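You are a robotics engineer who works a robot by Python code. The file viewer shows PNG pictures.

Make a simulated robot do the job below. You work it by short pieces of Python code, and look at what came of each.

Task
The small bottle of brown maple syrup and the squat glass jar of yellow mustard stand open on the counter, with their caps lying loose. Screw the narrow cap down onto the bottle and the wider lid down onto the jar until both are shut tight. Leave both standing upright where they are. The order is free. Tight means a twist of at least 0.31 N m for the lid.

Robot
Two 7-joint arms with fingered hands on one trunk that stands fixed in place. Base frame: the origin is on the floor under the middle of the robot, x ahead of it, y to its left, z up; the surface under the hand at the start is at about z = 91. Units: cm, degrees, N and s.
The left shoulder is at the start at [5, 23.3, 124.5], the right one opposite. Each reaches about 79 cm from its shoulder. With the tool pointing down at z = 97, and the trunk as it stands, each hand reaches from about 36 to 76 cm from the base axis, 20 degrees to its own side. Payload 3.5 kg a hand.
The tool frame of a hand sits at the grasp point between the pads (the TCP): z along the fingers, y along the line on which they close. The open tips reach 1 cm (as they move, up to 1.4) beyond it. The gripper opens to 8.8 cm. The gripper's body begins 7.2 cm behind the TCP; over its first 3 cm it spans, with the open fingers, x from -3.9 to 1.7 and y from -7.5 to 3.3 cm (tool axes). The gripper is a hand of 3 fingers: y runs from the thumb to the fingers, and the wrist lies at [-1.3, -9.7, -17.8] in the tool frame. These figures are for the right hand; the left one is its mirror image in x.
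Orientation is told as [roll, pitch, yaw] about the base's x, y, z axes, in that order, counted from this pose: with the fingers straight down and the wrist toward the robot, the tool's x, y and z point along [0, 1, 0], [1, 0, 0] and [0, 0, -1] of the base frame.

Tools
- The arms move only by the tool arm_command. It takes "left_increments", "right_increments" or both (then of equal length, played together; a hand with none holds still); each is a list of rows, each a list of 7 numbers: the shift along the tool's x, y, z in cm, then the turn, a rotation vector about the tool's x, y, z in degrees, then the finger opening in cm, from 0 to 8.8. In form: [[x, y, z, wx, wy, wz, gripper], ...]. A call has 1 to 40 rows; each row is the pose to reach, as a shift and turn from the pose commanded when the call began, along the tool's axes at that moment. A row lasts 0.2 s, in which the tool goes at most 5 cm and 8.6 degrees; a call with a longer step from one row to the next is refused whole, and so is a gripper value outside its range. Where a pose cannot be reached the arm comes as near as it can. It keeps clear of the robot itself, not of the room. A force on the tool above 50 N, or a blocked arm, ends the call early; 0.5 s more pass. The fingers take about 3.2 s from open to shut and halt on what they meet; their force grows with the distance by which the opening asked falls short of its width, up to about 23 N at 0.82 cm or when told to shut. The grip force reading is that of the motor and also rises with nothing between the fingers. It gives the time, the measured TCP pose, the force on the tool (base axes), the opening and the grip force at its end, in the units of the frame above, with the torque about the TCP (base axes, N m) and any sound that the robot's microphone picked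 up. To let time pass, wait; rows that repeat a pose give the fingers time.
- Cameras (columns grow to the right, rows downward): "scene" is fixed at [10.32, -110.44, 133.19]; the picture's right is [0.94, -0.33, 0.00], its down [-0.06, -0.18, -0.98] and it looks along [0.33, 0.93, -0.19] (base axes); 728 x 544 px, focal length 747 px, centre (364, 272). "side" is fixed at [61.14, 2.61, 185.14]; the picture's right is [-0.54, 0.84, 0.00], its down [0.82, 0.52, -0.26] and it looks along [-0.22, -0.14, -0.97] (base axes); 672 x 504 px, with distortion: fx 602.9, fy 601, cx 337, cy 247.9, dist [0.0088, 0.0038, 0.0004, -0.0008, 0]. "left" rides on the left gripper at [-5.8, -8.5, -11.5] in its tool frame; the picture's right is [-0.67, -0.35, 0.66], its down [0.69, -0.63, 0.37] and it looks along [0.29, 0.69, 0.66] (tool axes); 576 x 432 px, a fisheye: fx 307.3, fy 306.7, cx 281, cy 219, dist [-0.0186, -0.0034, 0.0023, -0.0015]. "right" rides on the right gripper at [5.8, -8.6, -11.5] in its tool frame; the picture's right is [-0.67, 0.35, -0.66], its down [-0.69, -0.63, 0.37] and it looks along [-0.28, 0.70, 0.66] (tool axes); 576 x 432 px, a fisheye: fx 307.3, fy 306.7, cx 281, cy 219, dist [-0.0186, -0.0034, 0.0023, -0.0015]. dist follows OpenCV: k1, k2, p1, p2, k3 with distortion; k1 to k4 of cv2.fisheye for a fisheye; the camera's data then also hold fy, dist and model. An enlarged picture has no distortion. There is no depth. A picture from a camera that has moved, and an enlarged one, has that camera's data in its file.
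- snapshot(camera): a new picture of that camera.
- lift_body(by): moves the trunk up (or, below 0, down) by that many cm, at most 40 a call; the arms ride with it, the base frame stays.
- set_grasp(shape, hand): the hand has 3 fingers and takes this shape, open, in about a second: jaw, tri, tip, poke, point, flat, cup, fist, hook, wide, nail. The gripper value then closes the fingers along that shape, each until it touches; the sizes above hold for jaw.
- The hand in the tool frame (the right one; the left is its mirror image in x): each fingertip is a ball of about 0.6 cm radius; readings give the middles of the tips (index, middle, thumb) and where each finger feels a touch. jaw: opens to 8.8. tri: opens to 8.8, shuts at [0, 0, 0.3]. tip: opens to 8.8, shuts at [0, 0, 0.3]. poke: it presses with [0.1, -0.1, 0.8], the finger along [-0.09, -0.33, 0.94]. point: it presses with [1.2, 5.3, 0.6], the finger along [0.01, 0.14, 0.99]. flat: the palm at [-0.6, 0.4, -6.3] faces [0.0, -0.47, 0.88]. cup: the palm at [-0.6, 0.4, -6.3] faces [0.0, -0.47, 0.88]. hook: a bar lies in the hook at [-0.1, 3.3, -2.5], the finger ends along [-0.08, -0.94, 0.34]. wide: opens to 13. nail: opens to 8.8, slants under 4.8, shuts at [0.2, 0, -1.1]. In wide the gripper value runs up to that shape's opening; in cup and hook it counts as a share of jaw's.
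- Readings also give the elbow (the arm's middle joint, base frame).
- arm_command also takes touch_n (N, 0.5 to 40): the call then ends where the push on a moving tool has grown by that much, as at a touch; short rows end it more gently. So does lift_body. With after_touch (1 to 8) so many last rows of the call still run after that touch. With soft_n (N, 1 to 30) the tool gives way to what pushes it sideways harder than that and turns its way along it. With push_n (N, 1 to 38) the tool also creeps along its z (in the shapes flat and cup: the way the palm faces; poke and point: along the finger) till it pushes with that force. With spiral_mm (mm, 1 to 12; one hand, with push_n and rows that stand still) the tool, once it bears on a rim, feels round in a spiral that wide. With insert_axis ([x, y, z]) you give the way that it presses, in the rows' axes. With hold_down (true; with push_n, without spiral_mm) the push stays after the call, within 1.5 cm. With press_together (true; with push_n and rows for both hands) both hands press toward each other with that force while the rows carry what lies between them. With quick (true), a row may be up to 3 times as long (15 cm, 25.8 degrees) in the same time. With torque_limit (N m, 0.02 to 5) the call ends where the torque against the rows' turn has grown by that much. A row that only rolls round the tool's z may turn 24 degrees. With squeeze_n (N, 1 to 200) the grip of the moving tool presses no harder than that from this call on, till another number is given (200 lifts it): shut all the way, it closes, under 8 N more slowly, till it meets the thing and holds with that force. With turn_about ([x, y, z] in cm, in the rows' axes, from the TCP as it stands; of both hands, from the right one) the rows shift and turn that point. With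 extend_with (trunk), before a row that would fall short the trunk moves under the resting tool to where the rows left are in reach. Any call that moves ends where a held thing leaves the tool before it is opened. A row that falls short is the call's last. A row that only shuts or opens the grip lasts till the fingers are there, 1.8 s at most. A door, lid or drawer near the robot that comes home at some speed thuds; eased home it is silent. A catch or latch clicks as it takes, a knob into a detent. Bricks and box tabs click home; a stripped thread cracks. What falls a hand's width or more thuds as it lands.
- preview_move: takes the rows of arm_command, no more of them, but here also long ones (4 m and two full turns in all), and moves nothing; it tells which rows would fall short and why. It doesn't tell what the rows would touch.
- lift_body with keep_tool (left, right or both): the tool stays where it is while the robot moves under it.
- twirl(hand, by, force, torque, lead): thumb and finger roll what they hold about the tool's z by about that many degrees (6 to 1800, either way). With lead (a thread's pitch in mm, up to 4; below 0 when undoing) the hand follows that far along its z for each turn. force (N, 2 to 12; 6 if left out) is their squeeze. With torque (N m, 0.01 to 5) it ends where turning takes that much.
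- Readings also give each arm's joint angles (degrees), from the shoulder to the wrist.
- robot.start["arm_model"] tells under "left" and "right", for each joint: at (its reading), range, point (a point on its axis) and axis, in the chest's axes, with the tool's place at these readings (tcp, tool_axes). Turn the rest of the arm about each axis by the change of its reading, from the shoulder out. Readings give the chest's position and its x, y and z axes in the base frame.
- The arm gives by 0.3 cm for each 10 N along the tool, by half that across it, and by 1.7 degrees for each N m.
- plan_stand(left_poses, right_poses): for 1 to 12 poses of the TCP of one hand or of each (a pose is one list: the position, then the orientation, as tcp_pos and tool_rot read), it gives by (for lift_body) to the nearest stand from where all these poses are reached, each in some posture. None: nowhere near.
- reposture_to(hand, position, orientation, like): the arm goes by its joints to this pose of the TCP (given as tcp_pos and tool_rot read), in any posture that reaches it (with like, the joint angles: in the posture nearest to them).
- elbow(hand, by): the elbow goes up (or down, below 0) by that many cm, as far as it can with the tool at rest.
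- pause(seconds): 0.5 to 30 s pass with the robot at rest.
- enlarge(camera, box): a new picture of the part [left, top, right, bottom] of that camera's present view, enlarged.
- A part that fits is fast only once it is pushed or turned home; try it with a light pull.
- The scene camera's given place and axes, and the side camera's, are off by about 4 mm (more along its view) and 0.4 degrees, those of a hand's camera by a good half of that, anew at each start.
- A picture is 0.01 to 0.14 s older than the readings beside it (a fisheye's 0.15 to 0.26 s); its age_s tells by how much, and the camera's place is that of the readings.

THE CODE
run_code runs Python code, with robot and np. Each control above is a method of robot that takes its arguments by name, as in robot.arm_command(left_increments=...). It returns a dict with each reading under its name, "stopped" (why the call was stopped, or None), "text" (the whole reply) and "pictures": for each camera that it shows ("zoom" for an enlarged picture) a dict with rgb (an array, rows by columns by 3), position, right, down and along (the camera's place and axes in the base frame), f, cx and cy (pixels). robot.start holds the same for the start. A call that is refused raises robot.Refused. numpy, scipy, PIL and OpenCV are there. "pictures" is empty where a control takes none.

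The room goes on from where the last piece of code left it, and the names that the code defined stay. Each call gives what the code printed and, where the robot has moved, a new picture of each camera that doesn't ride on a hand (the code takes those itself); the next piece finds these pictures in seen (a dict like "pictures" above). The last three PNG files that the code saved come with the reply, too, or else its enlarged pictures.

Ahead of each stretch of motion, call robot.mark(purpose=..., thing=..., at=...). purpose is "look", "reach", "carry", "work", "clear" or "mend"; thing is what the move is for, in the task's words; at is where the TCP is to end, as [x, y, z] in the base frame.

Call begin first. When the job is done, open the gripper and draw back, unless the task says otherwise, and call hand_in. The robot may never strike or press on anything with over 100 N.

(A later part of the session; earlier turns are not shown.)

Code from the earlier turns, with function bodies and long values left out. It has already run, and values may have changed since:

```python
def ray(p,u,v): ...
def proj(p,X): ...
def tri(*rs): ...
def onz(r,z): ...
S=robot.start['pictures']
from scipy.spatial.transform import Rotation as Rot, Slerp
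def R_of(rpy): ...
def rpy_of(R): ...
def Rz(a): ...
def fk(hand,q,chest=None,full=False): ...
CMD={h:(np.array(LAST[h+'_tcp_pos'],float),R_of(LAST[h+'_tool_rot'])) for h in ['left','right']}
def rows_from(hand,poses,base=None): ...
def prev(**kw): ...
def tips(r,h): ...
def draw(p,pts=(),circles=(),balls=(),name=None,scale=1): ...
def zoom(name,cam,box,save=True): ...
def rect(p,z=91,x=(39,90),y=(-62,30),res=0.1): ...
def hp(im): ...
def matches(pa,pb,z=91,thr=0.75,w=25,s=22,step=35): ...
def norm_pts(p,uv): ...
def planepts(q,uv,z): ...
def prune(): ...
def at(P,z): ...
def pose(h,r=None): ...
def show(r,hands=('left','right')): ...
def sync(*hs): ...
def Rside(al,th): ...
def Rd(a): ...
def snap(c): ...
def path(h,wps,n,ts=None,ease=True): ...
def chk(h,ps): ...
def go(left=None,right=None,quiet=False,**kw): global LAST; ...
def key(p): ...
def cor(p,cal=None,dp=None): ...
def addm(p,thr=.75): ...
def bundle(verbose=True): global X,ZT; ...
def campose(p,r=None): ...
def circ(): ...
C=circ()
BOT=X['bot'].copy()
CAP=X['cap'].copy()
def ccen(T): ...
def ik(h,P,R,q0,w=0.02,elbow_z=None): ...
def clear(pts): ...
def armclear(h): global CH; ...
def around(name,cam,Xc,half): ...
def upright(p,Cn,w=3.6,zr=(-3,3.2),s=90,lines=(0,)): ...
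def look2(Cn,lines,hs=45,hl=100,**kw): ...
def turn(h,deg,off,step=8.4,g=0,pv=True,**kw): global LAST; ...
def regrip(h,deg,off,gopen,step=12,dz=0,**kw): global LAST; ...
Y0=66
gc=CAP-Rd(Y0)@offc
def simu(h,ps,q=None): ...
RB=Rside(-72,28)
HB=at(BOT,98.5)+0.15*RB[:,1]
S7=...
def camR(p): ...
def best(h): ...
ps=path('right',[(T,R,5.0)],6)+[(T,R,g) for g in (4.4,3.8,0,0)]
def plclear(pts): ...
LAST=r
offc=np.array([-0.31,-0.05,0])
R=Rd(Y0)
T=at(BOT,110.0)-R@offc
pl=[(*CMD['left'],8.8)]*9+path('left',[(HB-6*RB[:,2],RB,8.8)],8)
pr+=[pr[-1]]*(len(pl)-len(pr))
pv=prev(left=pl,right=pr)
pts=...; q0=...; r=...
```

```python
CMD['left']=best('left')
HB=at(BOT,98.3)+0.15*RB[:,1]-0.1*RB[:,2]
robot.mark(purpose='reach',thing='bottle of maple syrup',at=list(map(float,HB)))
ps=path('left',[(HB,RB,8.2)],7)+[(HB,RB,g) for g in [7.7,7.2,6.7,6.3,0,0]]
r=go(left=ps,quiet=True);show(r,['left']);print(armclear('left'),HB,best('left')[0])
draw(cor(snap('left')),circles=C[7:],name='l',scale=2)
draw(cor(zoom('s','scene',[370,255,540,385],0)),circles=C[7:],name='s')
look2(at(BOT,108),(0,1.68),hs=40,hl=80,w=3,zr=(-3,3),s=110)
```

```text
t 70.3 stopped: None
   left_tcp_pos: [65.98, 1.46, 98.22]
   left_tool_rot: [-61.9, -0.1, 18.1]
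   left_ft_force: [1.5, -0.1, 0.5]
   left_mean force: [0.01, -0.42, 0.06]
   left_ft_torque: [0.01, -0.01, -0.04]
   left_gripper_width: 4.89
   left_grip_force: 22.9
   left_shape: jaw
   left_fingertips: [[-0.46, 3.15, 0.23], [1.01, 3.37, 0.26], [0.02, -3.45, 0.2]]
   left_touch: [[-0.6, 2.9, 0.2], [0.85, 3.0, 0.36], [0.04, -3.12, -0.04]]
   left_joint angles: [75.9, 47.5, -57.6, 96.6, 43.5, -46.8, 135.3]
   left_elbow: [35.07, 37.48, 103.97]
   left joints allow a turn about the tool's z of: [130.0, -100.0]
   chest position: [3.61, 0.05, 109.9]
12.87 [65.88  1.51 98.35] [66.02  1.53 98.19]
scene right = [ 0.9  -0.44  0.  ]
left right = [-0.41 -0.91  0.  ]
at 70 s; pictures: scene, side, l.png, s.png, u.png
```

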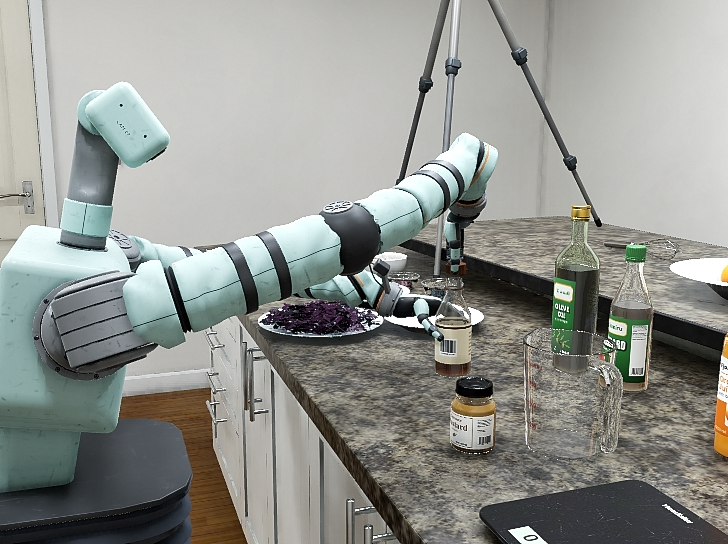

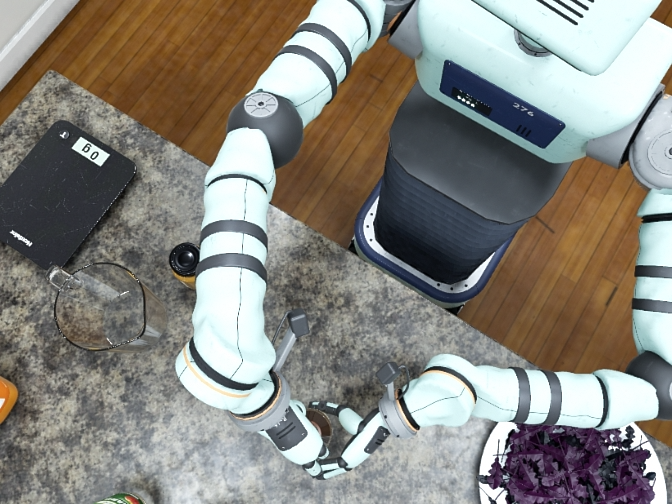

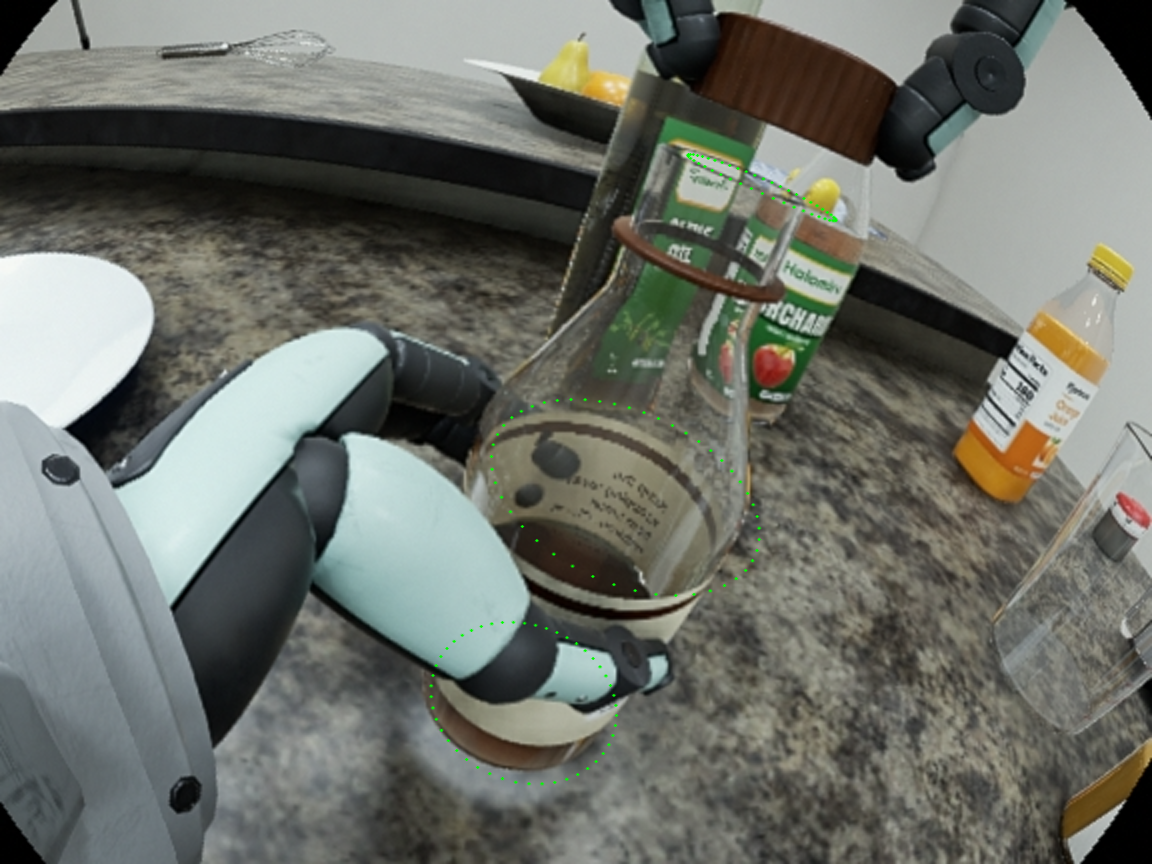

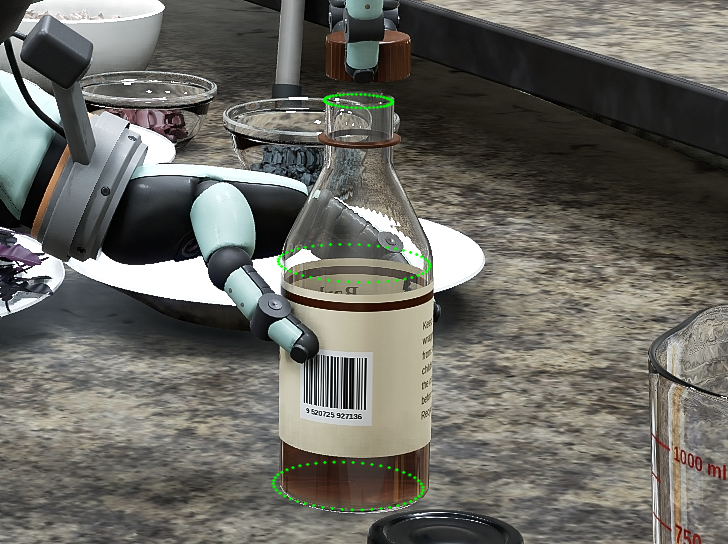

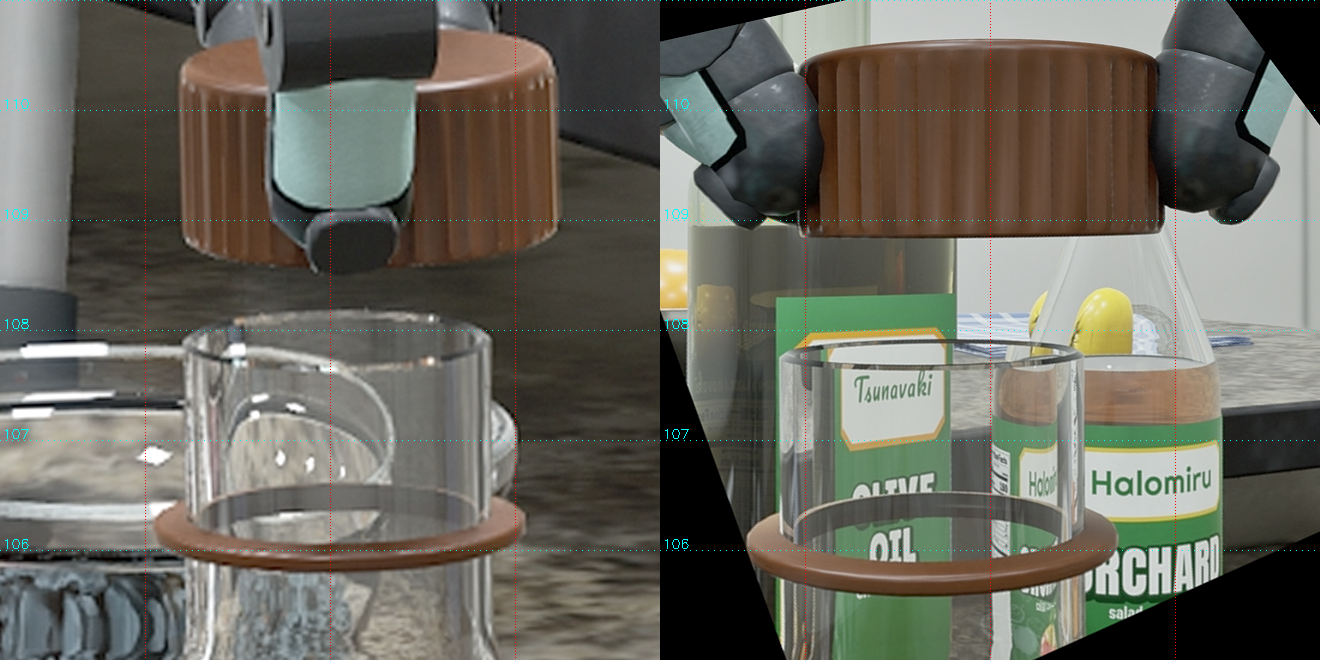

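```python
CMD['right']=best('right');Pt,Rc=CMD['right'];print(Pt,rpy_of(Rc))
T=Pt+[-0.066,0.535,0];R=Rd(66)
z0=Pt[2]
ps=[(at(Pt+(T-Pt)*f,z0-d),R,0) for f,d in [(.35,.15),(.75,.35),(1,.55),(1,.7)]]+[(at(T,z0-d),R,0) for d in np.arange(.85,2.6,0.13)]
pv=prev(right=ps)
if 'every row' in pv['text']:
    robot.mark(purpose='carry',thing='narrow cap',at=list(map(float,at(T,108))))
    r=go(right=ps,touch_n=3);print(best('right')[0])
    BN=at(BOT+[0.28,0.45,0],107.6)
    look2(BN,(0,1.68),hs=40,hl=90,w=3,zr=(-3,3),s=110)
```

```text
[ 65.68   1.31 109.99] [ 0.44  0.07 66.12]
every row is in reach
right fingertips at the last pose, as now bent (base frame): [[65.8, 3.8, 107.2], [67.2, 3.3, 107.4], [64.7, 0.0, 107.4]]
t 73.0 stopped: stopped in row 11 (right hand): the force on the tool changed by as much as was asked; the commanded pose now lies on the row's line, as far along as the tool got
   left_tcp_pos: [65.96, 1.47, 98.22]
   left_tool_rot: [-61.9, -0.1, 18.1]
   left_ft_force: [-0.2, -0.6, -0.1]
   left_ft_torque: [0.03, -0.02, 0.02]
   left_gripper_width: 4.89
   left_grip_force: 22.6
   left_shape: jaw
   left_fingertips: [[-0.46, 3.15, 0.23], [1.01, 3.37, 0.26], [0.02, -3.45, 0.2]]
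   left_touch: [[-0.48, 2.95, 0.2], [0.96, 3.02, 0.35], [0.07, -3.08, -0.09]]
   left_joint angles: [75.9, 47.5, -57.6, 96.5, 43.5, -46.8, 135.3]
   left_elbow: [35.07, 37.48, 103.97]
   right_tcp_pos: [65.39, 1.74, 108.89]
   right_tool_rot: [-0.1, 0.1, 66.1]
   right_ft_force: [-0.6, 0.6, 1.2]
   right_ft_torque: [0.06, -0.04, 0.0]
   right_gripper_width: 2.63
   right_grip_force: 13.7
   right_shape: jaw
   right_fingertips: [[0.45, 1.67, 0.37], [-1.0, 1.86, 0.17], [0.0, -2.15, 0.23]]
   right_touch: [[0.36, 1.29, 0.32], [-0.92, 1.41, 0.23], [-0.08, -1.76, 0.22]]
   right_joint angles: [113.3, 27.0, -65.0, 38.5, 134.1, -87.8, -3.4]
   right_elbow: [38.53, -21.87, 118.92]
   right joints allow a turn about the tool's z of: [100.0, -10.0]
   chest position: [3.57, 0.06, 109.9]
   stopped in row 11 (right hand): the force on the tool changed by as much as was asked; the commanded pose now lies on the row's line, as far along as the tool got
[ 65.47   1.7  108.89]
scene right = [ 0.9  -0.44  0.  ]
left right = [-0.36 -0.93  0.  ]
at 73 s; pictures: scene, side, u.png
```

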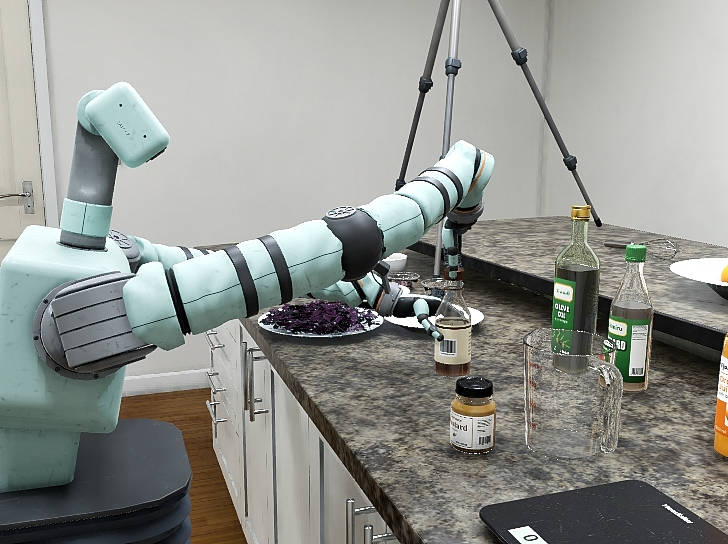

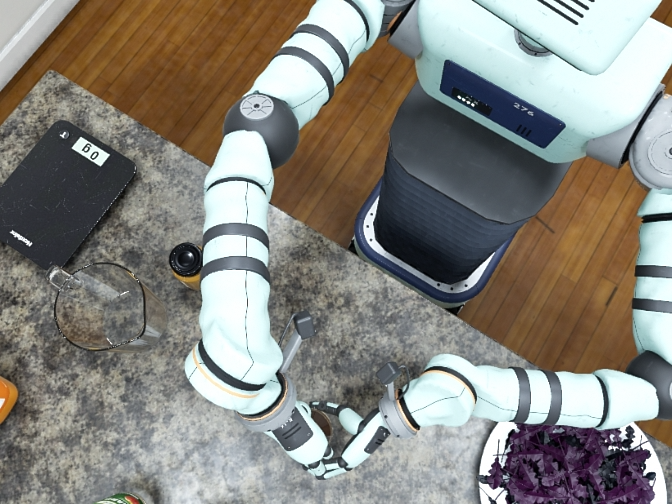

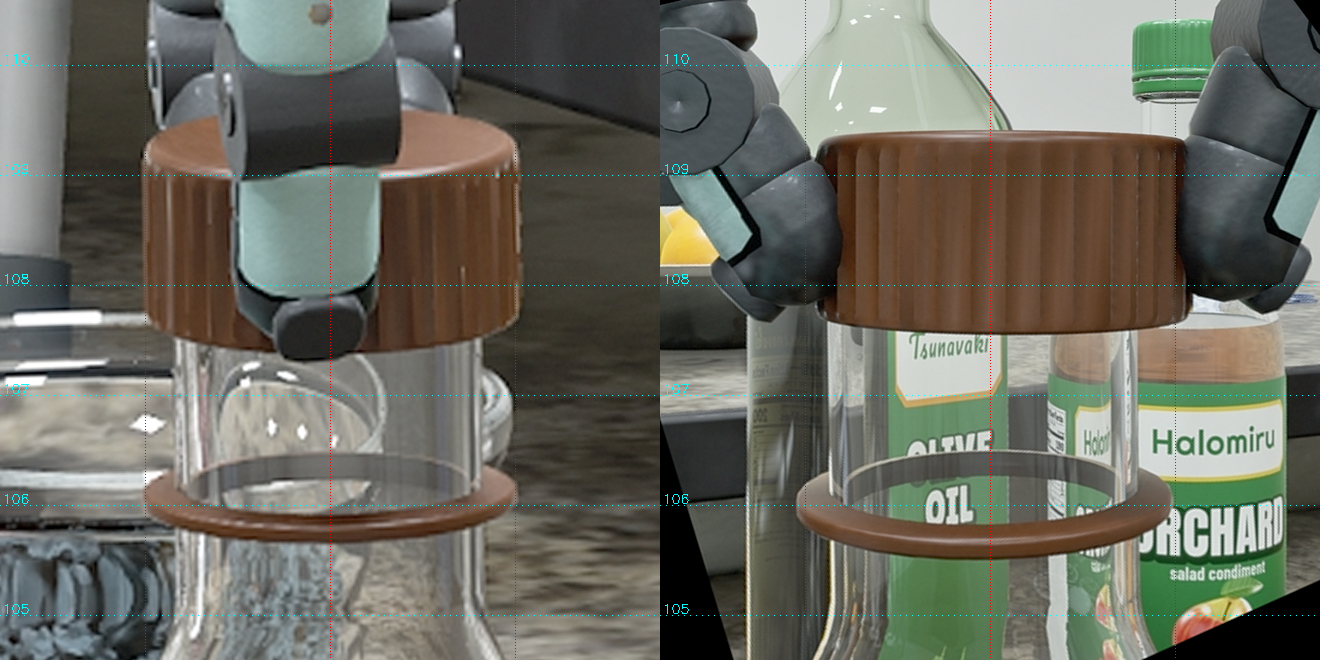

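```python
CMD['right']=best('right');Pt,R=CMD['right']
T=Pt+[0.056,0.183,0]
r=go(right=[(T+[0,0,0.1],R,0)]*2+[(T-[0,0,d],R,0) for d in np.arange(0.05,1.45,0.12)],touch_n=4);print(best('right')[0])
look2(BN,(0,1.68),hs=40,hl=90,w=3,zr=(-3,3),s=110)
```

```text
t 76.3 stopped: stopped in row 14 (right hand): the force on the tool changed by as much as was asked; the commanded pose now lies on the row's line, as far along as the tool got
   left_tcp_pos: [66.04, 1.48, 98.27]
   left_tool_rot: [-61.9, 0.0, 18.2]
   left_ft_force: [-1.0, 1.4, 0.5]
   left_ft_torque: [0.05, 0.08, 0.02]
   left_gripper_width: 4.86
   left_grip_force: 22.8
   left_shape: jaw
   left_fingertips: [[-0.46, 3.15, 0.23], [0.89, 3.34, 0.41], [0.02, -3.45, 0.2]]
   left_touch: [[-0.5, 2.88, 0.17], [0.78, 2.99, 0.38], [0.12, -3.16, -0.13]]
   left_joint angles: [75.9, 47.6, -57.6, 96.5, 43.7, -46.9, 135.3]
   left_elbow: [35.22, 37.9, 103.84]
   right_tcp_pos: [65.45, 2.21, 107.82]
   right_tool_rot: [-0.1, 0.2, 66.1]
   right_ft_force: [-0.2, -0.4, 2.5]
   right_ft_torque: [-0.07, 0.03, -0.05]
   right_gripper_width: 2.61
   right_grip_force: 14.1
   right_shape: jaw
   right_fingertips: [[0.45, 1.67, 0.37], [-0.93, 1.94, 0.25], [0.0, -2.15, 0.23]]
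   right_touch: [[0.39, 1.42, 0.31], [-0.75, 1.55, 0.32], [-0.15, -1.71, 0.18]]
   right_joint angles: [112.3, 26.8, -64.9, 39.4, 133.0, -86.6, -3.4]
   right_elbow: [38.74, -21.98, 118.5]
   right joints allow a turn about the tool's z of: [100.0, -10.0]
   chest position: [3.45, 0.02, 109.7]
   stopped in row 14 (right hand): the force on the tool changed by as much as was asked; the commanded pose now lies on the row's line, as far along as the tool got
[ 65.52   2.2  107.85]
scene right = [ 0.9  -0.44  0.  ]
left right = [-0.36 -0.93  0.  ]
at 76 s; pictures: scene, side, u.png
```

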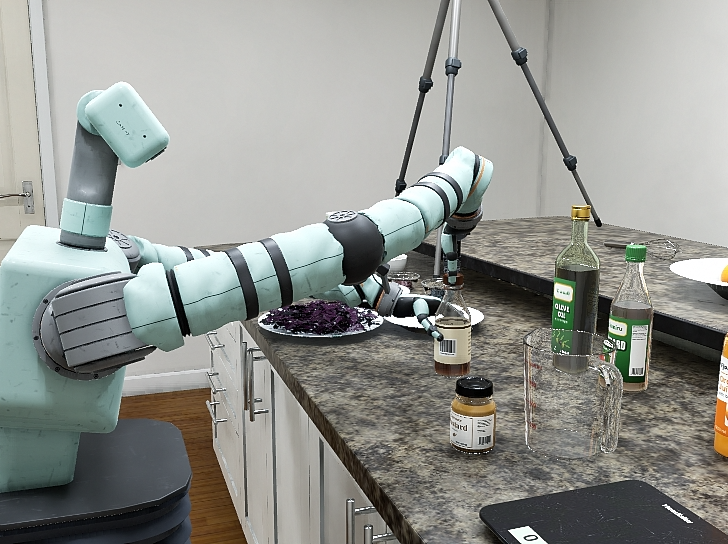

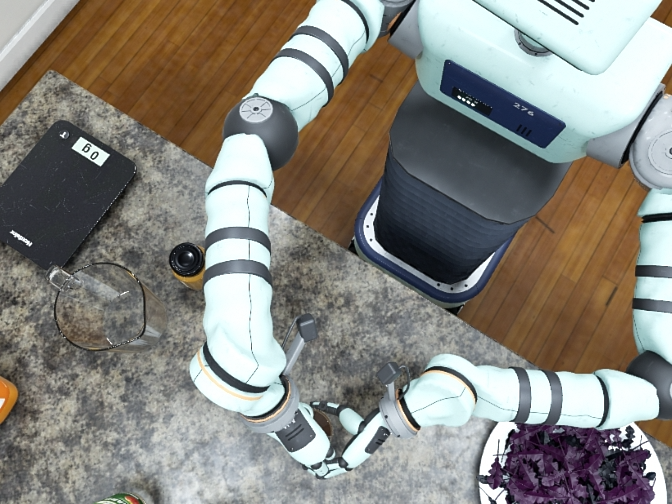

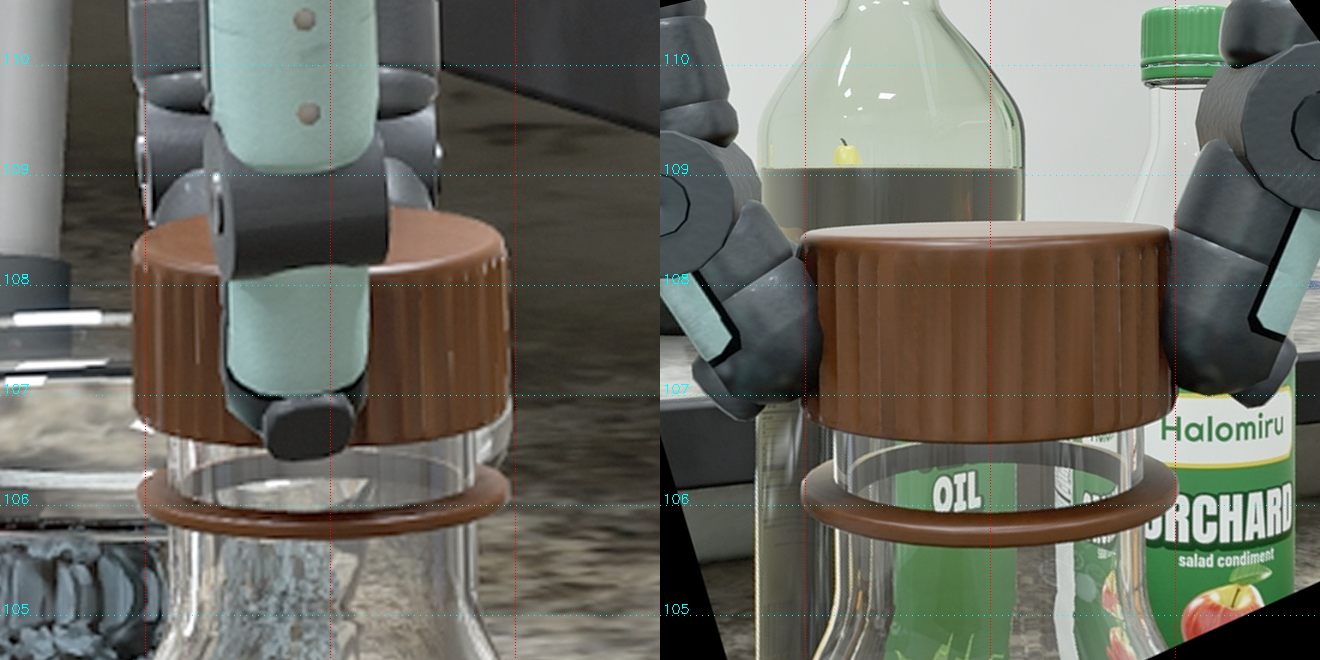

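```python
offc=np.array([-0.42,-0.13,0])
robot.mark(purpose='work',thing='narrow cap',at=[66.3,2.2,107.8])
r=turn('right',98,offc,step=7,push_n=4,torque_limit=0.2)
print(best('right')[0])
look2(BN,(0,1.68),hs=40,hl=90,w=3,zr=(-3,3),s=110)
```

```text
t 79.7 stopped: None
   left_tcp_pos: [66.08, 1.53, 98.26]
   left_tool_rot: [-61.9, 0.0, 18.1]
   left_ft_force: [2.2, 1.3, 0.3]
   left_ft_torque: [0.0, 0.08, -0.09]
   left_gripper_width: 4.85
   left_grip_force: 23.3
   left_shape: jaw
   left_fingertips: [[-0.46, 3.15, 0.23], [0.89, 3.34, 0.41], [-0.17, -3.37, 0.14]]
   left_touch: [[-0.45, 2.94, 0.18], [0.88, 3.05, 0.41], [-0.02, -3.15, -0.12]]
   left_joint angles: [76.0, 47.6, -57.7, 96.4, 43.8, -46.6, 135.0]
   left_elbow: [35.22, 37.9, 103.84]
   right_tcp_pos: [66.29, 2.15, 107.83]
   right_tool_rot: [0.2, -0.1, -32.2]
   right_ft_force: [-1.3, -0.3, 2.8]
   right_ft_torque: [-0.05, 0.0, 0.03]
   right_gripper_width: 2.6
   right_grip_force: 13.9
   right_shape: jaw
   right_fingertips: [[0.45, 1.67, 0.37], [-0.92, 1.83, 0.34], [0.03, -2.07, 0.22]]
   right_touch: [[0.42, 1.43, 0.39], [-0.75, 1.39, 0.37], [0.0, -1.61, 0.21]]
   right_joint angles: [127.7, 13.3, -97.7, 36.2, 121.5, -104.0, 112.0]
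   right_elbow: [35.79, -13.1, 122.55]
   right joints allow a turn about the tool's z of: [0.0, -100.0]
   chest position: [3.61, 0.06, 109.74]
[ 66.38   2.19 107.76]
scene right = [ 0.9  -0.44  0.  ]
left right = [-0.37 -0.93  0.  ]
at 80 s; pictures: scene, side, u.png
```

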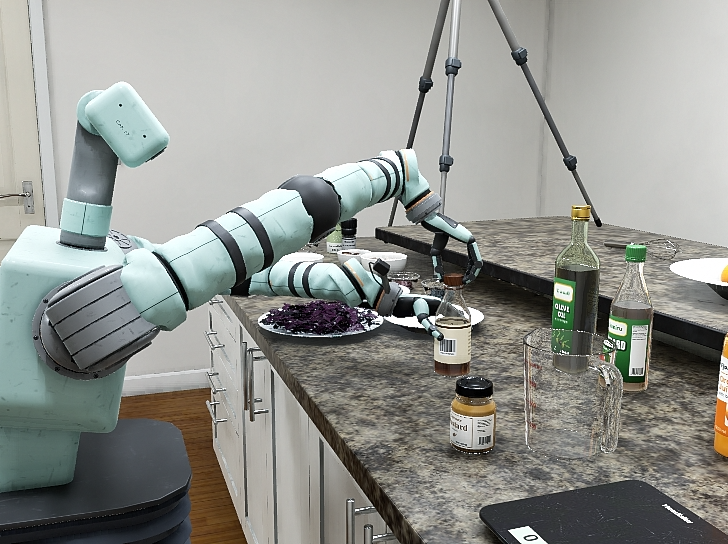

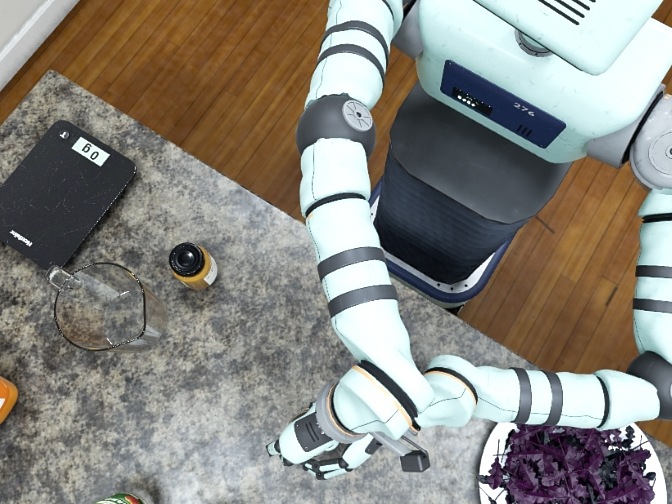

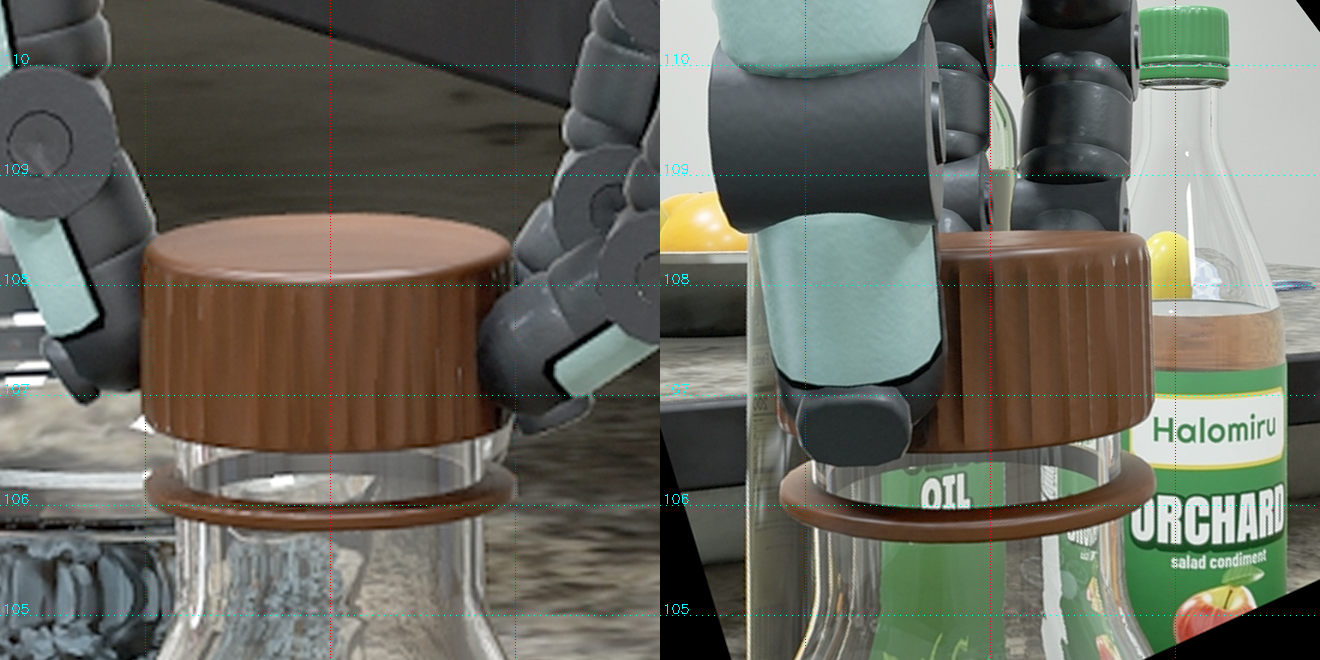

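```python
def regrip2(h,yaw1,centre,off,z,gopen,step=12,**kw):
    P0,Rb=best(h);CMD[h]=(P0,Rb);y0=rpy_of(Rb)[2];c0=P0+Rb@off
    n=int(np.ceil(abs(yaw1-y0)/8.3));ps=[(P0,Rb,gopen)]
    sl=Slerp([0,1],Rot.from_matrix([Rb,Rd(yaw1)]))
    for i in range(1,n+1):
        f=i/n;R=sl(f).as_matrix();ps.append((c0+(at(centre,z)-c0)*f-R@off,R,gopen))
    return ps
offc=np.array([-0.35,-0.12,0])
ps=regrip2('right',66,BN+[-0.04,0.03,0],offc,107.85,4.6)
print(chk('right',ps),ps[-1][0]);pv=prev(right=ps)
if 'every row' in pv['text']:
    robot.mark(purpose='work',thing='narrow cap',at=list(map(float,ps[-1][0])))
    r=go(right=ps);print(best('right')[0])
    look2(BN,(0,1.68),hs=40,hl=90,w=3,zr=(-3,3),s=110)
```

```text
[0.06 8.18] [ 65.73   2.11 107.85]
every row is in reach
right fingertips at the last pose, as now bent (base frame): [[65.9, 3.8, 107.5], [67.2, 3.3, 107.5], [64.7, 0.1, 107.6]]
t 83.7 stopped: None
   left_tcp_pos: [66.08, 1.45, 98.25]
   left_tool_rot: [-61.9, -0.1, 18.2]
   left_ft_force: [-0.2, -0.6, -0.7]
   left_ft_torque: [0.04, 0.03, 0.01]
   left_gripper_width: 4.85
   left_grip_force: 23.2
   left_shape: jaw
   left_fingertips: [[-0.45, 3.13, 0.27], [0.89, 3.34, 0.41], [0.0, -3.38, 0.22]]
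   left_touch: [[-0.58, 2.91, 0.25], [0.87, 3.03, 0.36], [-0.03, -3.08, -0.05]]
   left_joint angles: [75.8, 47.5, -57.6, 96.5, 43.5, -46.8, 135.2]
   left_elbow: [34.97, 37.53, 103.88]
   right_tcp_pos: [65.7, 2.08, 107.78]
   right_tool_rot: [0.4, 0.0, 66.4]
   right_ft_force: [0.2, -0.3, 0.0]
   right_ft_torque: [-0.03, 0.03, -0.01]
   right_gripper_width: 4.46
   right_grip_force: 0.1
   right_shape: jaw
   right_fingertips: [[0.56, 2.83, 0.36], [-0.93, 2.96, 0.33], [0.07, -3.02, 0.29]]
   right_joint angles: [110.8, 25.9, -60.2, 38.7, 129.8, -88.9, -2.9]
   right_elbow: [38.86, -21.65, 117.68]
   right joints allow a turn about the tool's z of: [100.0, -10.0]
   chest position: [3.64, 0.13, 109.85]
[ 65.75   2.1  107.78]
scene right = [ 0.9  -0.44  0.  ]
left right = [-0.37 -0.93  0.  ]
at 84 s; pictures: scene, side, u.png
```

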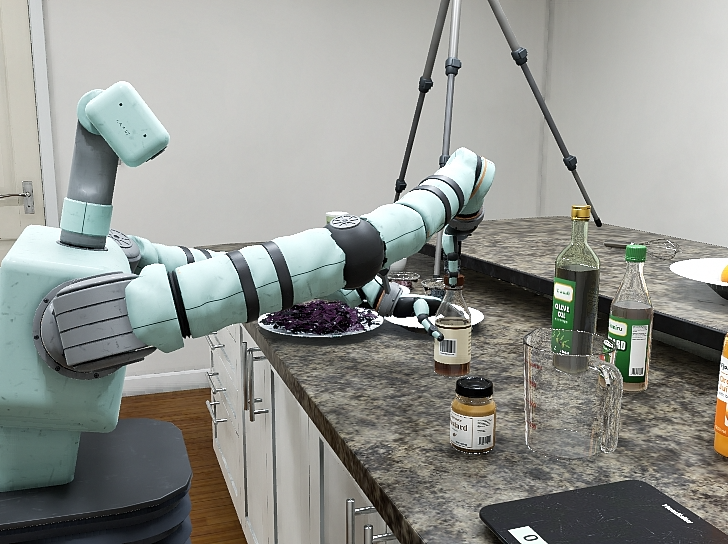

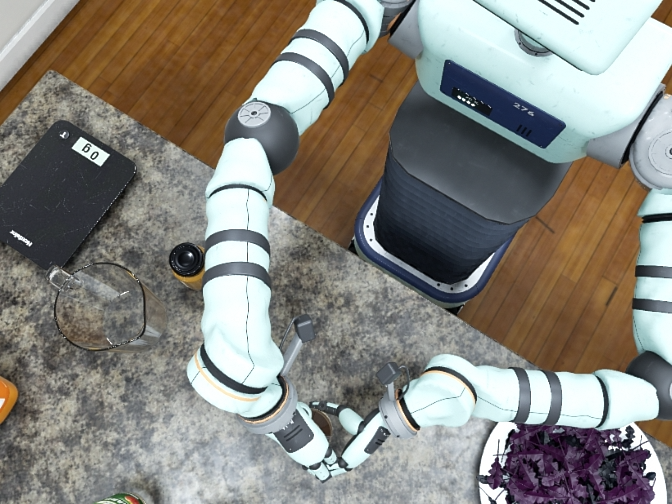

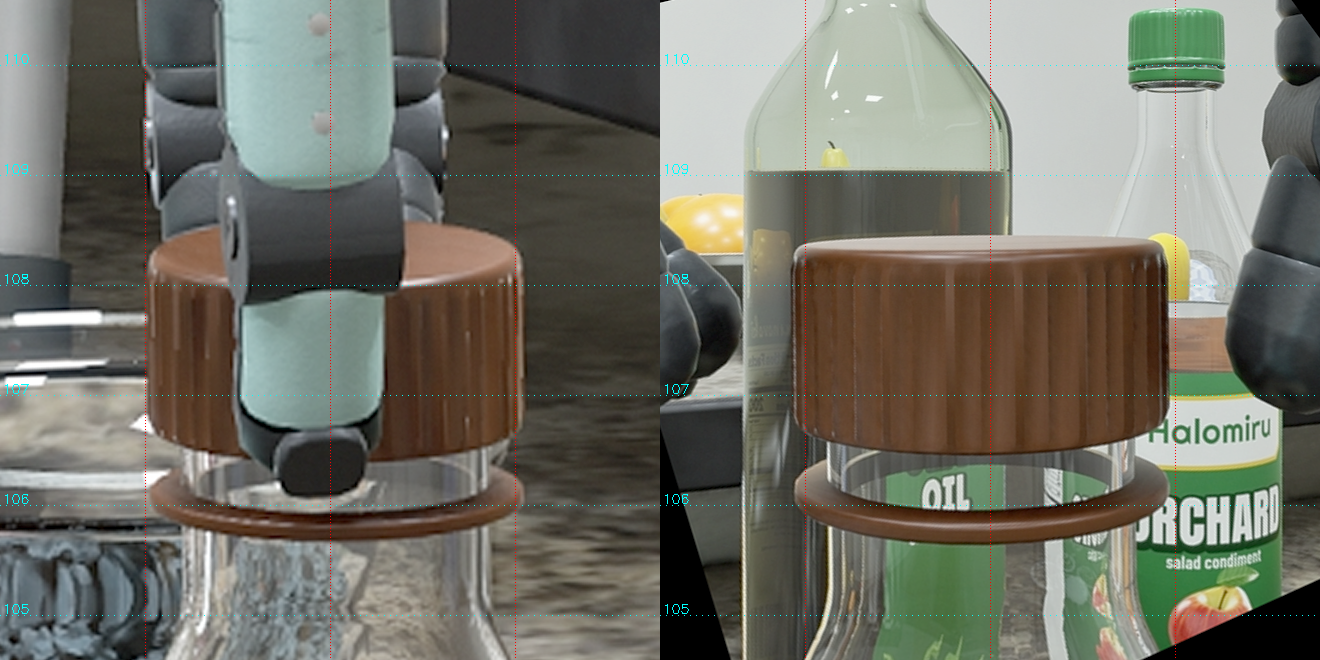

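```python
P,R=CMD['right'];P=P+[0.09,-0.05,0.05]
r=go(right=[(P,R,4.0),(P,R,0),(P,R,0)],squeeze_n=200,quiet=True)
print(r['right_mean force'],r['right_fingertips'],r['right_touch'],ccen(r['right_fingertips']))
offc=np.array([-0.27,-0.12,0])
robot.mark(purpose='work',thing='narrow cap',at=[66.3,2.05,107.7])
r=turn('right',97,offc,step=7,push_n=4,torque_limit=0.15)
print(best('right')[0])
look2(BN,(0,1.68),hs=40,hl=90,w=3,zr=(-3,3),s=110)
```

```text
[-0.26, 0.0, -0.39] [[0.47, 1.58, 0.34], [-0.9, 1.7, 0.27], [0.08, -2.16, 0.22]] [[0.4, 1.25, 0.28], [-0.79, 1.36, 0.33], [-0.04, -1.75, 0.19]] (array([-0.38, -0.22]), np.float64(1.9915029903048116))
t 89.2 stopped: None
   left_tcp_pos: [66.13, 1.59, 98.28]
   left_tool_rot: [-61.9, 0.0, 18.1]
   left_ft_force: [1.0, 1.5, -0.1]
   left_ft_torque: [0.04, 0.05, -0.08]
   left_gripper_width: 4.84
   left_grip_force: 22.8
   left_shape: jaw
   left_fingertips: [[-0.45, 3.13, 0.27], [0.88, 3.17, 0.45], [0.0, -3.38, 0.22]]
   left_touch: [[-0.52, 2.91, 0.2], [0.99, 3.06, 0.43], [-0.01, -3.14, -0.06]]
   left_joint angles: [75.8, 47.5, -57.7, 96.3, 43.7, -46.5, 135.0]
   left_elbow: [35.4, 37.67, 103.95]
   right_tcp_pos: [66.16, 1.97, 107.74]
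   right_tool_rot: [0.2, -0.2, -30.6]
   right_ft_force: [-1.0, -1.7, 3.5]
   right_ft_torque: [-0.03, -0.05, 0.01]
   right_gripper_width: 2.24
   right_grip_force: 23.1
   right_shape: jaw
   right_fingertips: [[0.47, 1.58, 0.34], [-0.91, 1.63, 0.36], [0.2, -2.18, 0.25]]
   right_touch: [[0.36, 1.37, 0.26], [-0.83, 1.18, 0.28], [0.04, -1.76, 0.27]]
   right_joint angles: [125.7, 15.0, -91.9, 39.1, 116.4, -105.6, 112.7]
   right_elbow: [36.05, -14.06, 121.98]
   right joints allow a turn about the tool's z of: [0.0, -100.0]
   chest position: [3.48, 0.14, 109.89]
[ 66.22   2.02 107.74]
scene right = [ 0.9  -0.44  0.  ]
left right = [-0.37 -0.93  0.  ]
at 89 s; pictures: scene, side, u.png
```

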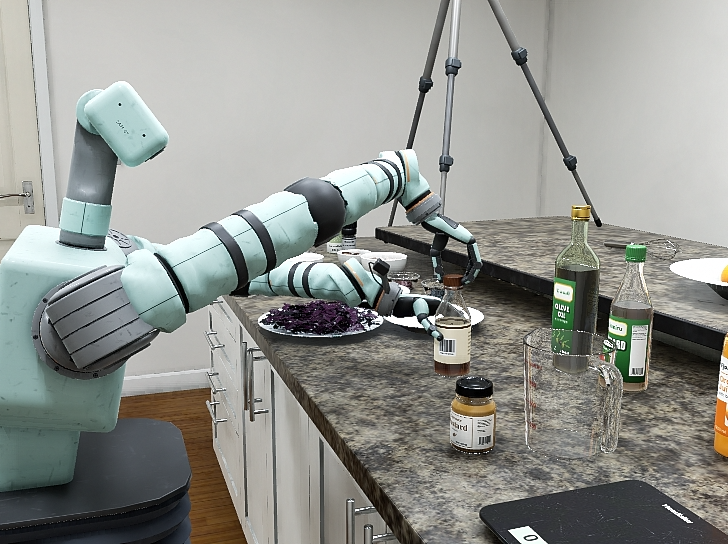

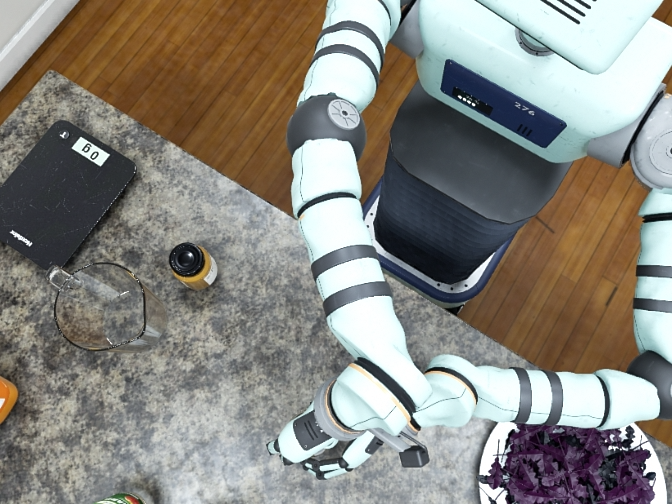

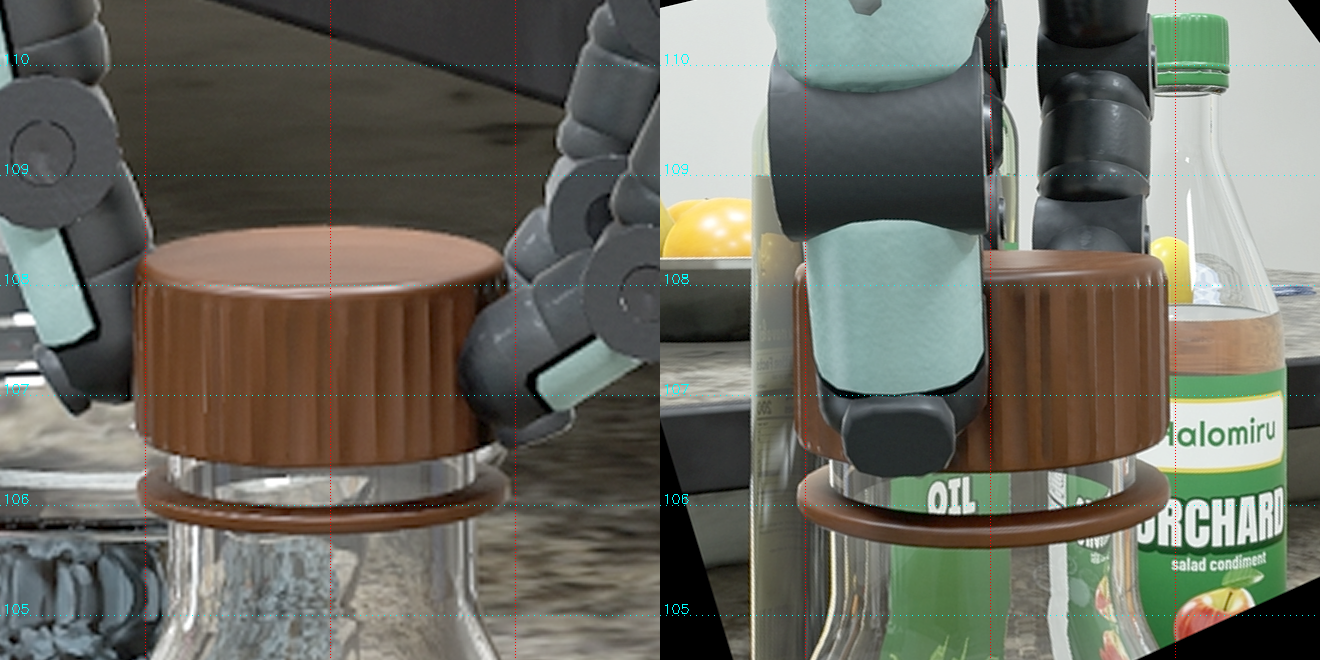

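```python
robot.mark(purpose='work',thing='narrow cap',at=[65.75,2.05,107.7])
r=regrip('right',96,offc,4.6,dz=0.0)
print(best('right')[0])
if r and not r['stopped'] and np.linalg.norm(r['right_mean force'])<3:
    robot.mark(purpose='work',thing='narrow cap',at=[66.2,1.95,107.6])
    r=turn('right',96,np.array([-0.2,-0.14,0]),step=5,push_n=4,torque_limit=0.13)
    print(best('right')[0])
look2(BN,(0,1.68),hs=40,hl=90,w=3,zr=(-3,3),s=110)
```

```text
t 94.3 stopped: None
   left_tcp_pos: [66.18, 1.54, 98.24]
   left_tool_rot: [-61.9, -0.1, 18.1]
   left_ft_force: [1.2, 0.8, 0.0]
   left_mean force: [0.36, 0.28, 0.15]
   left_ft_torque: [0.06, -0.01, -0.02]
   left_gripper_width: 4.88
   left_grip_force: 23.6
   left_shape: jaw
   left_fingertips: [[-0.45, 3.13, 0.27], [0.89, 3.35, 0.34], [-0.08, -3.45, 0.25]]
   left_touch: [[-0.5, 2.95, 0.23], [0.89, 2.98, 0.37], [-0.1, -3.11, -0.08]]
   left_joint angles: [75.8, 47.5, -57.7, 96.4, 43.5, -46.6, 135.1]
   left_elbow: [35.04, 37.63, 103.79]
   right_tcp_pos: [65.68, 2.09, 107.66]
   right_tool_rot: [0.1, 0.3, 65.2]
   right_ft_force: [0.6, -0.9, -1.0]
   right_mean force: [-0.2, -0.55, 0.02]
   right_ft_torque: [-0.02, 0.01, 0.01]
   right_gripper_width: 2.3
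   right_grip_force: 23.3
   right_shape: jaw
   right_fingertips: [[0.46, 1.71, 0.28], [-1.07, 1.81, 0.34], [0.02, -1.99, 0.17]]
   right_touch: [[0.33, 1.49, 0.31], [-0.89, 1.52, 0.29], [0.01, -1.75, 0.24]]
   right_joint angles: [109.4, 25.3, -56.1, 39.5, 125.2, -90.1, -0.7]
   right_elbow: [38.81, -21.69, 116.87]
   right joints allow a turn about the tool's z of: [100.0, -10.0]
   chest position: [3.55, 0.12, 109.96]
[ 65.8    1.99 107.58]
t 98.0 stopped: stopped in row 15 (right hand): the torque grew by the amount asked; the commanded pose is now the measured one
   left_tcp_pos: [66.05, 1.42, 98.16]
   left_tool_rot: [-61.9, 0.0, 17.7]
   left_ft_force: [-0.4, 1.1, 0.4]
   left_ft_torque: [0.06, 0.01, -0.03]
   left_gripper_width: 4.83
   left_grip_force: 22.5
   left_shape: jaw
   left_fingertips: [[-0.45, 3.13, 0.27], [0.95, 3.29, 0.43], [0.05, -3.42, 0.14]]
   left_touch: [[-0.43, 2.91, 0.08], [0.87, 2.92, 0.43], [0.11, -3.08, 0.05]]
   left_joint angles: [76.0, 47.6, -57.9, 96.2, 44.1, -46.1, 134.5]
   left_elbow: [35.21, 37.45, 104.14]
   right_tcp_pos: [65.88, 2.02, 107.52]
   right_tool_rot: [0.1, 0.0, 0.5]
   right_ft_force: [-1.7, -0.3, 2.6]
   right_ft_torque: [0.02, -0.01, 0.12]
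   right_gripper_width: 2.23
   right_grip_force: 23.0
   right_shape: jaw
   right_fingertips: [[0.61, 1.68, 0.31], [-0.86, 1.99, 0.32], [0.02, -1.99, 0.17]]
   right_touch: [[0.39, 1.4, 0.2], [-0.82, 1.59, 0.32], [-0.18, -1.69, 0.23]]
   right_joint angles: [118.8, 28.0, -79.2, 58.5, 104.0, -90.9, 85.0]
   right_elbow: [37.47, -21.29, 121.05]
   right joints allow a turn about the tool's z of: [40.0, -70.0]
   chest position: [3.47, 0.1, 109.9]
   stopped in row 15 (right hand): the torque grew by the amount asked; the commanded pose is now the measured one
[ 65.96   2.02 107.52]
scene right = [ 0.9  -0.44  0.  ]
left right = [-0.36 -0.93  0.  ]
at 98 s; pictures: scene, side, u.png
```

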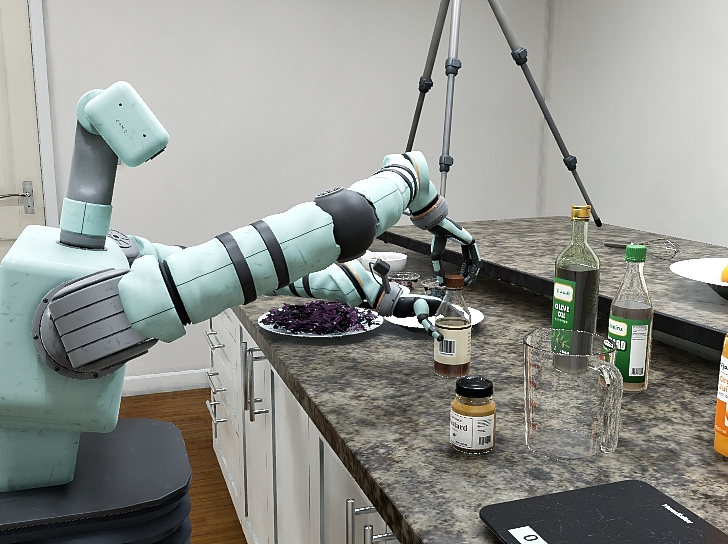

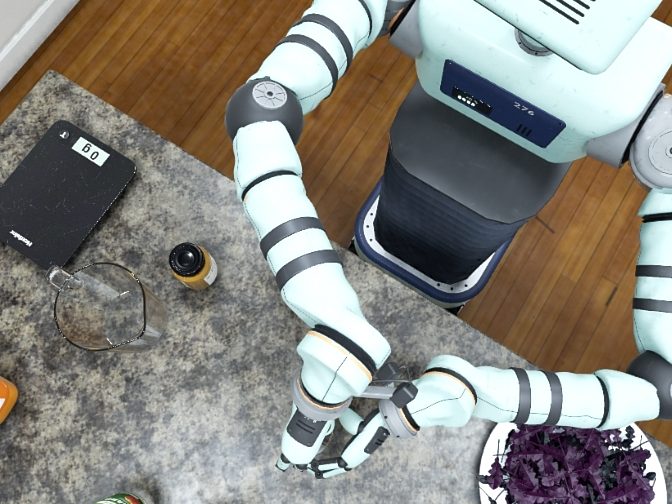

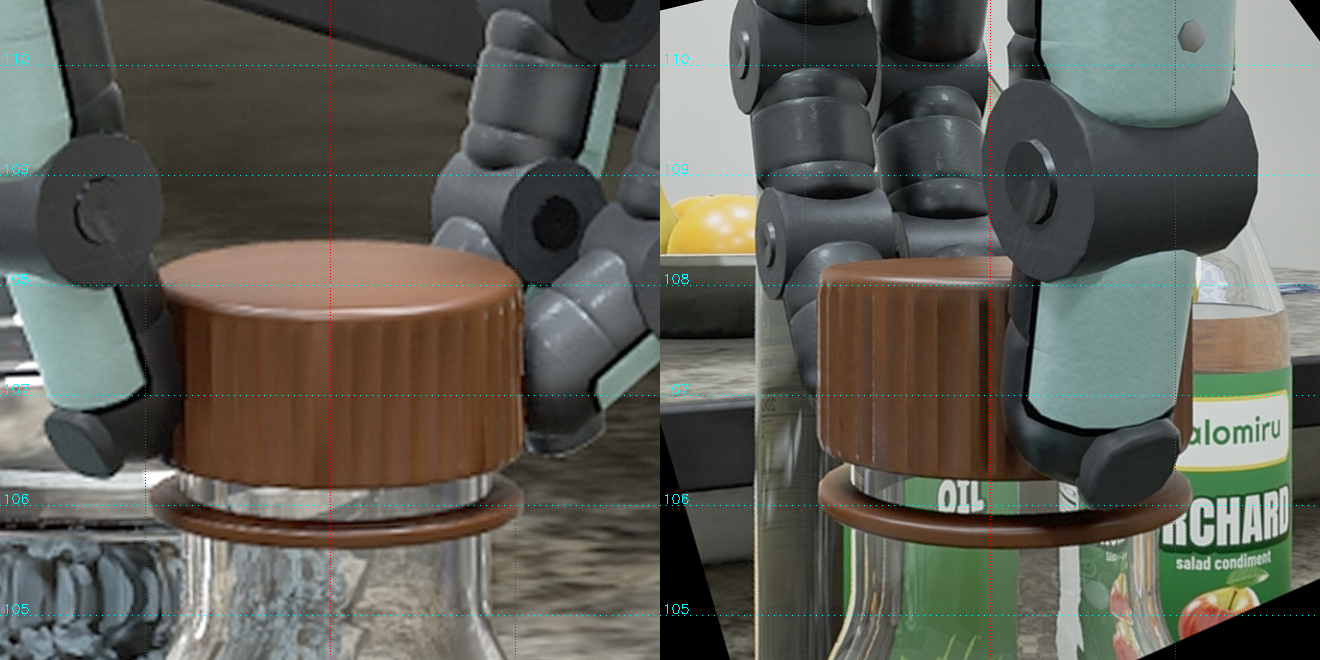

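```python
zoom('bot_a','scene',[380,260,540,385])
r=turn('right',22,np.array([-0.22,-0.1,0]),step=1.3,push_n=4,torque_limit=0.22)
zoom('bot_b','scene',[380,260,540,385])
look2(BN,(0,1.68),hs=40,hl=90,w=3,zr=(-3,3),s=110)
```

```text
t 105.3 stopped: None
   left_tcp_pos: [65.96, 1.48, 98.13]
   left_tool_rot: [-61.9, -0.1, 17.3]
   left_ft_force: [0.4, -2.0, 0.8]
   left_ft_torque: [0.04, -0.03, -0.28]
   left_gripper_width: 4.89
   left_grip_force: 22.8
   left_shape: jaw
   left_fingertips: [[-0.38, 3.12, 0.28], [0.92, 3.23, 0.34], [0.05, -3.42, 0.14]]
   left_touch: [[-0.41, 2.89, 0.04], [0.88, 2.98, 0.44], [0.0, -3.07, 0.06]]
   left_joint angles: [76.0, 47.6, -58.0, 96.1, 44.1, -45.6, 134.0]
   left_elbow: [35.21, 37.45, 104.14]
   right_tcp_pos: [66.0, 2.11, 107.37]
   right_tool_rot: [-0.1, 0.1, -21.1]
   right_ft_force: [-0.1, 2.6, 3.5]
   right_ft_torque: [-0.03, -0.05, 0.32]
   right_gripper_width: 2.23
   right_grip_force: 23.1
   right_shape: jaw
   right_fingertips: [[0.61, 1.46, 0.31], [-0.86, 1.99, 0.32], [-0.04, -1.95, 0.21]]
   right_touch: [[0.38, 1.27, 0.32], [-0.87, 1.65, 0.34], [-0.02, -1.6, 0.19]]
   right_joint angles: [122.5, 19.9, -84.6, 47.5, 109.1, -103.0, 106.5]
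   right_elbow: [37.19, -16.77, 121.63]
   right joints allow a turn about the tool's z of: [10.0, -90.0]
   chest position: [3.45, 0.12, 109.9]
scene right = [ 0.9  -0.44  0.  ]
left right = [-0.36 -0.93  0.  ]
at 105 s; pictures: scene, side, bot_a.png, bot_b.png, u.png
```

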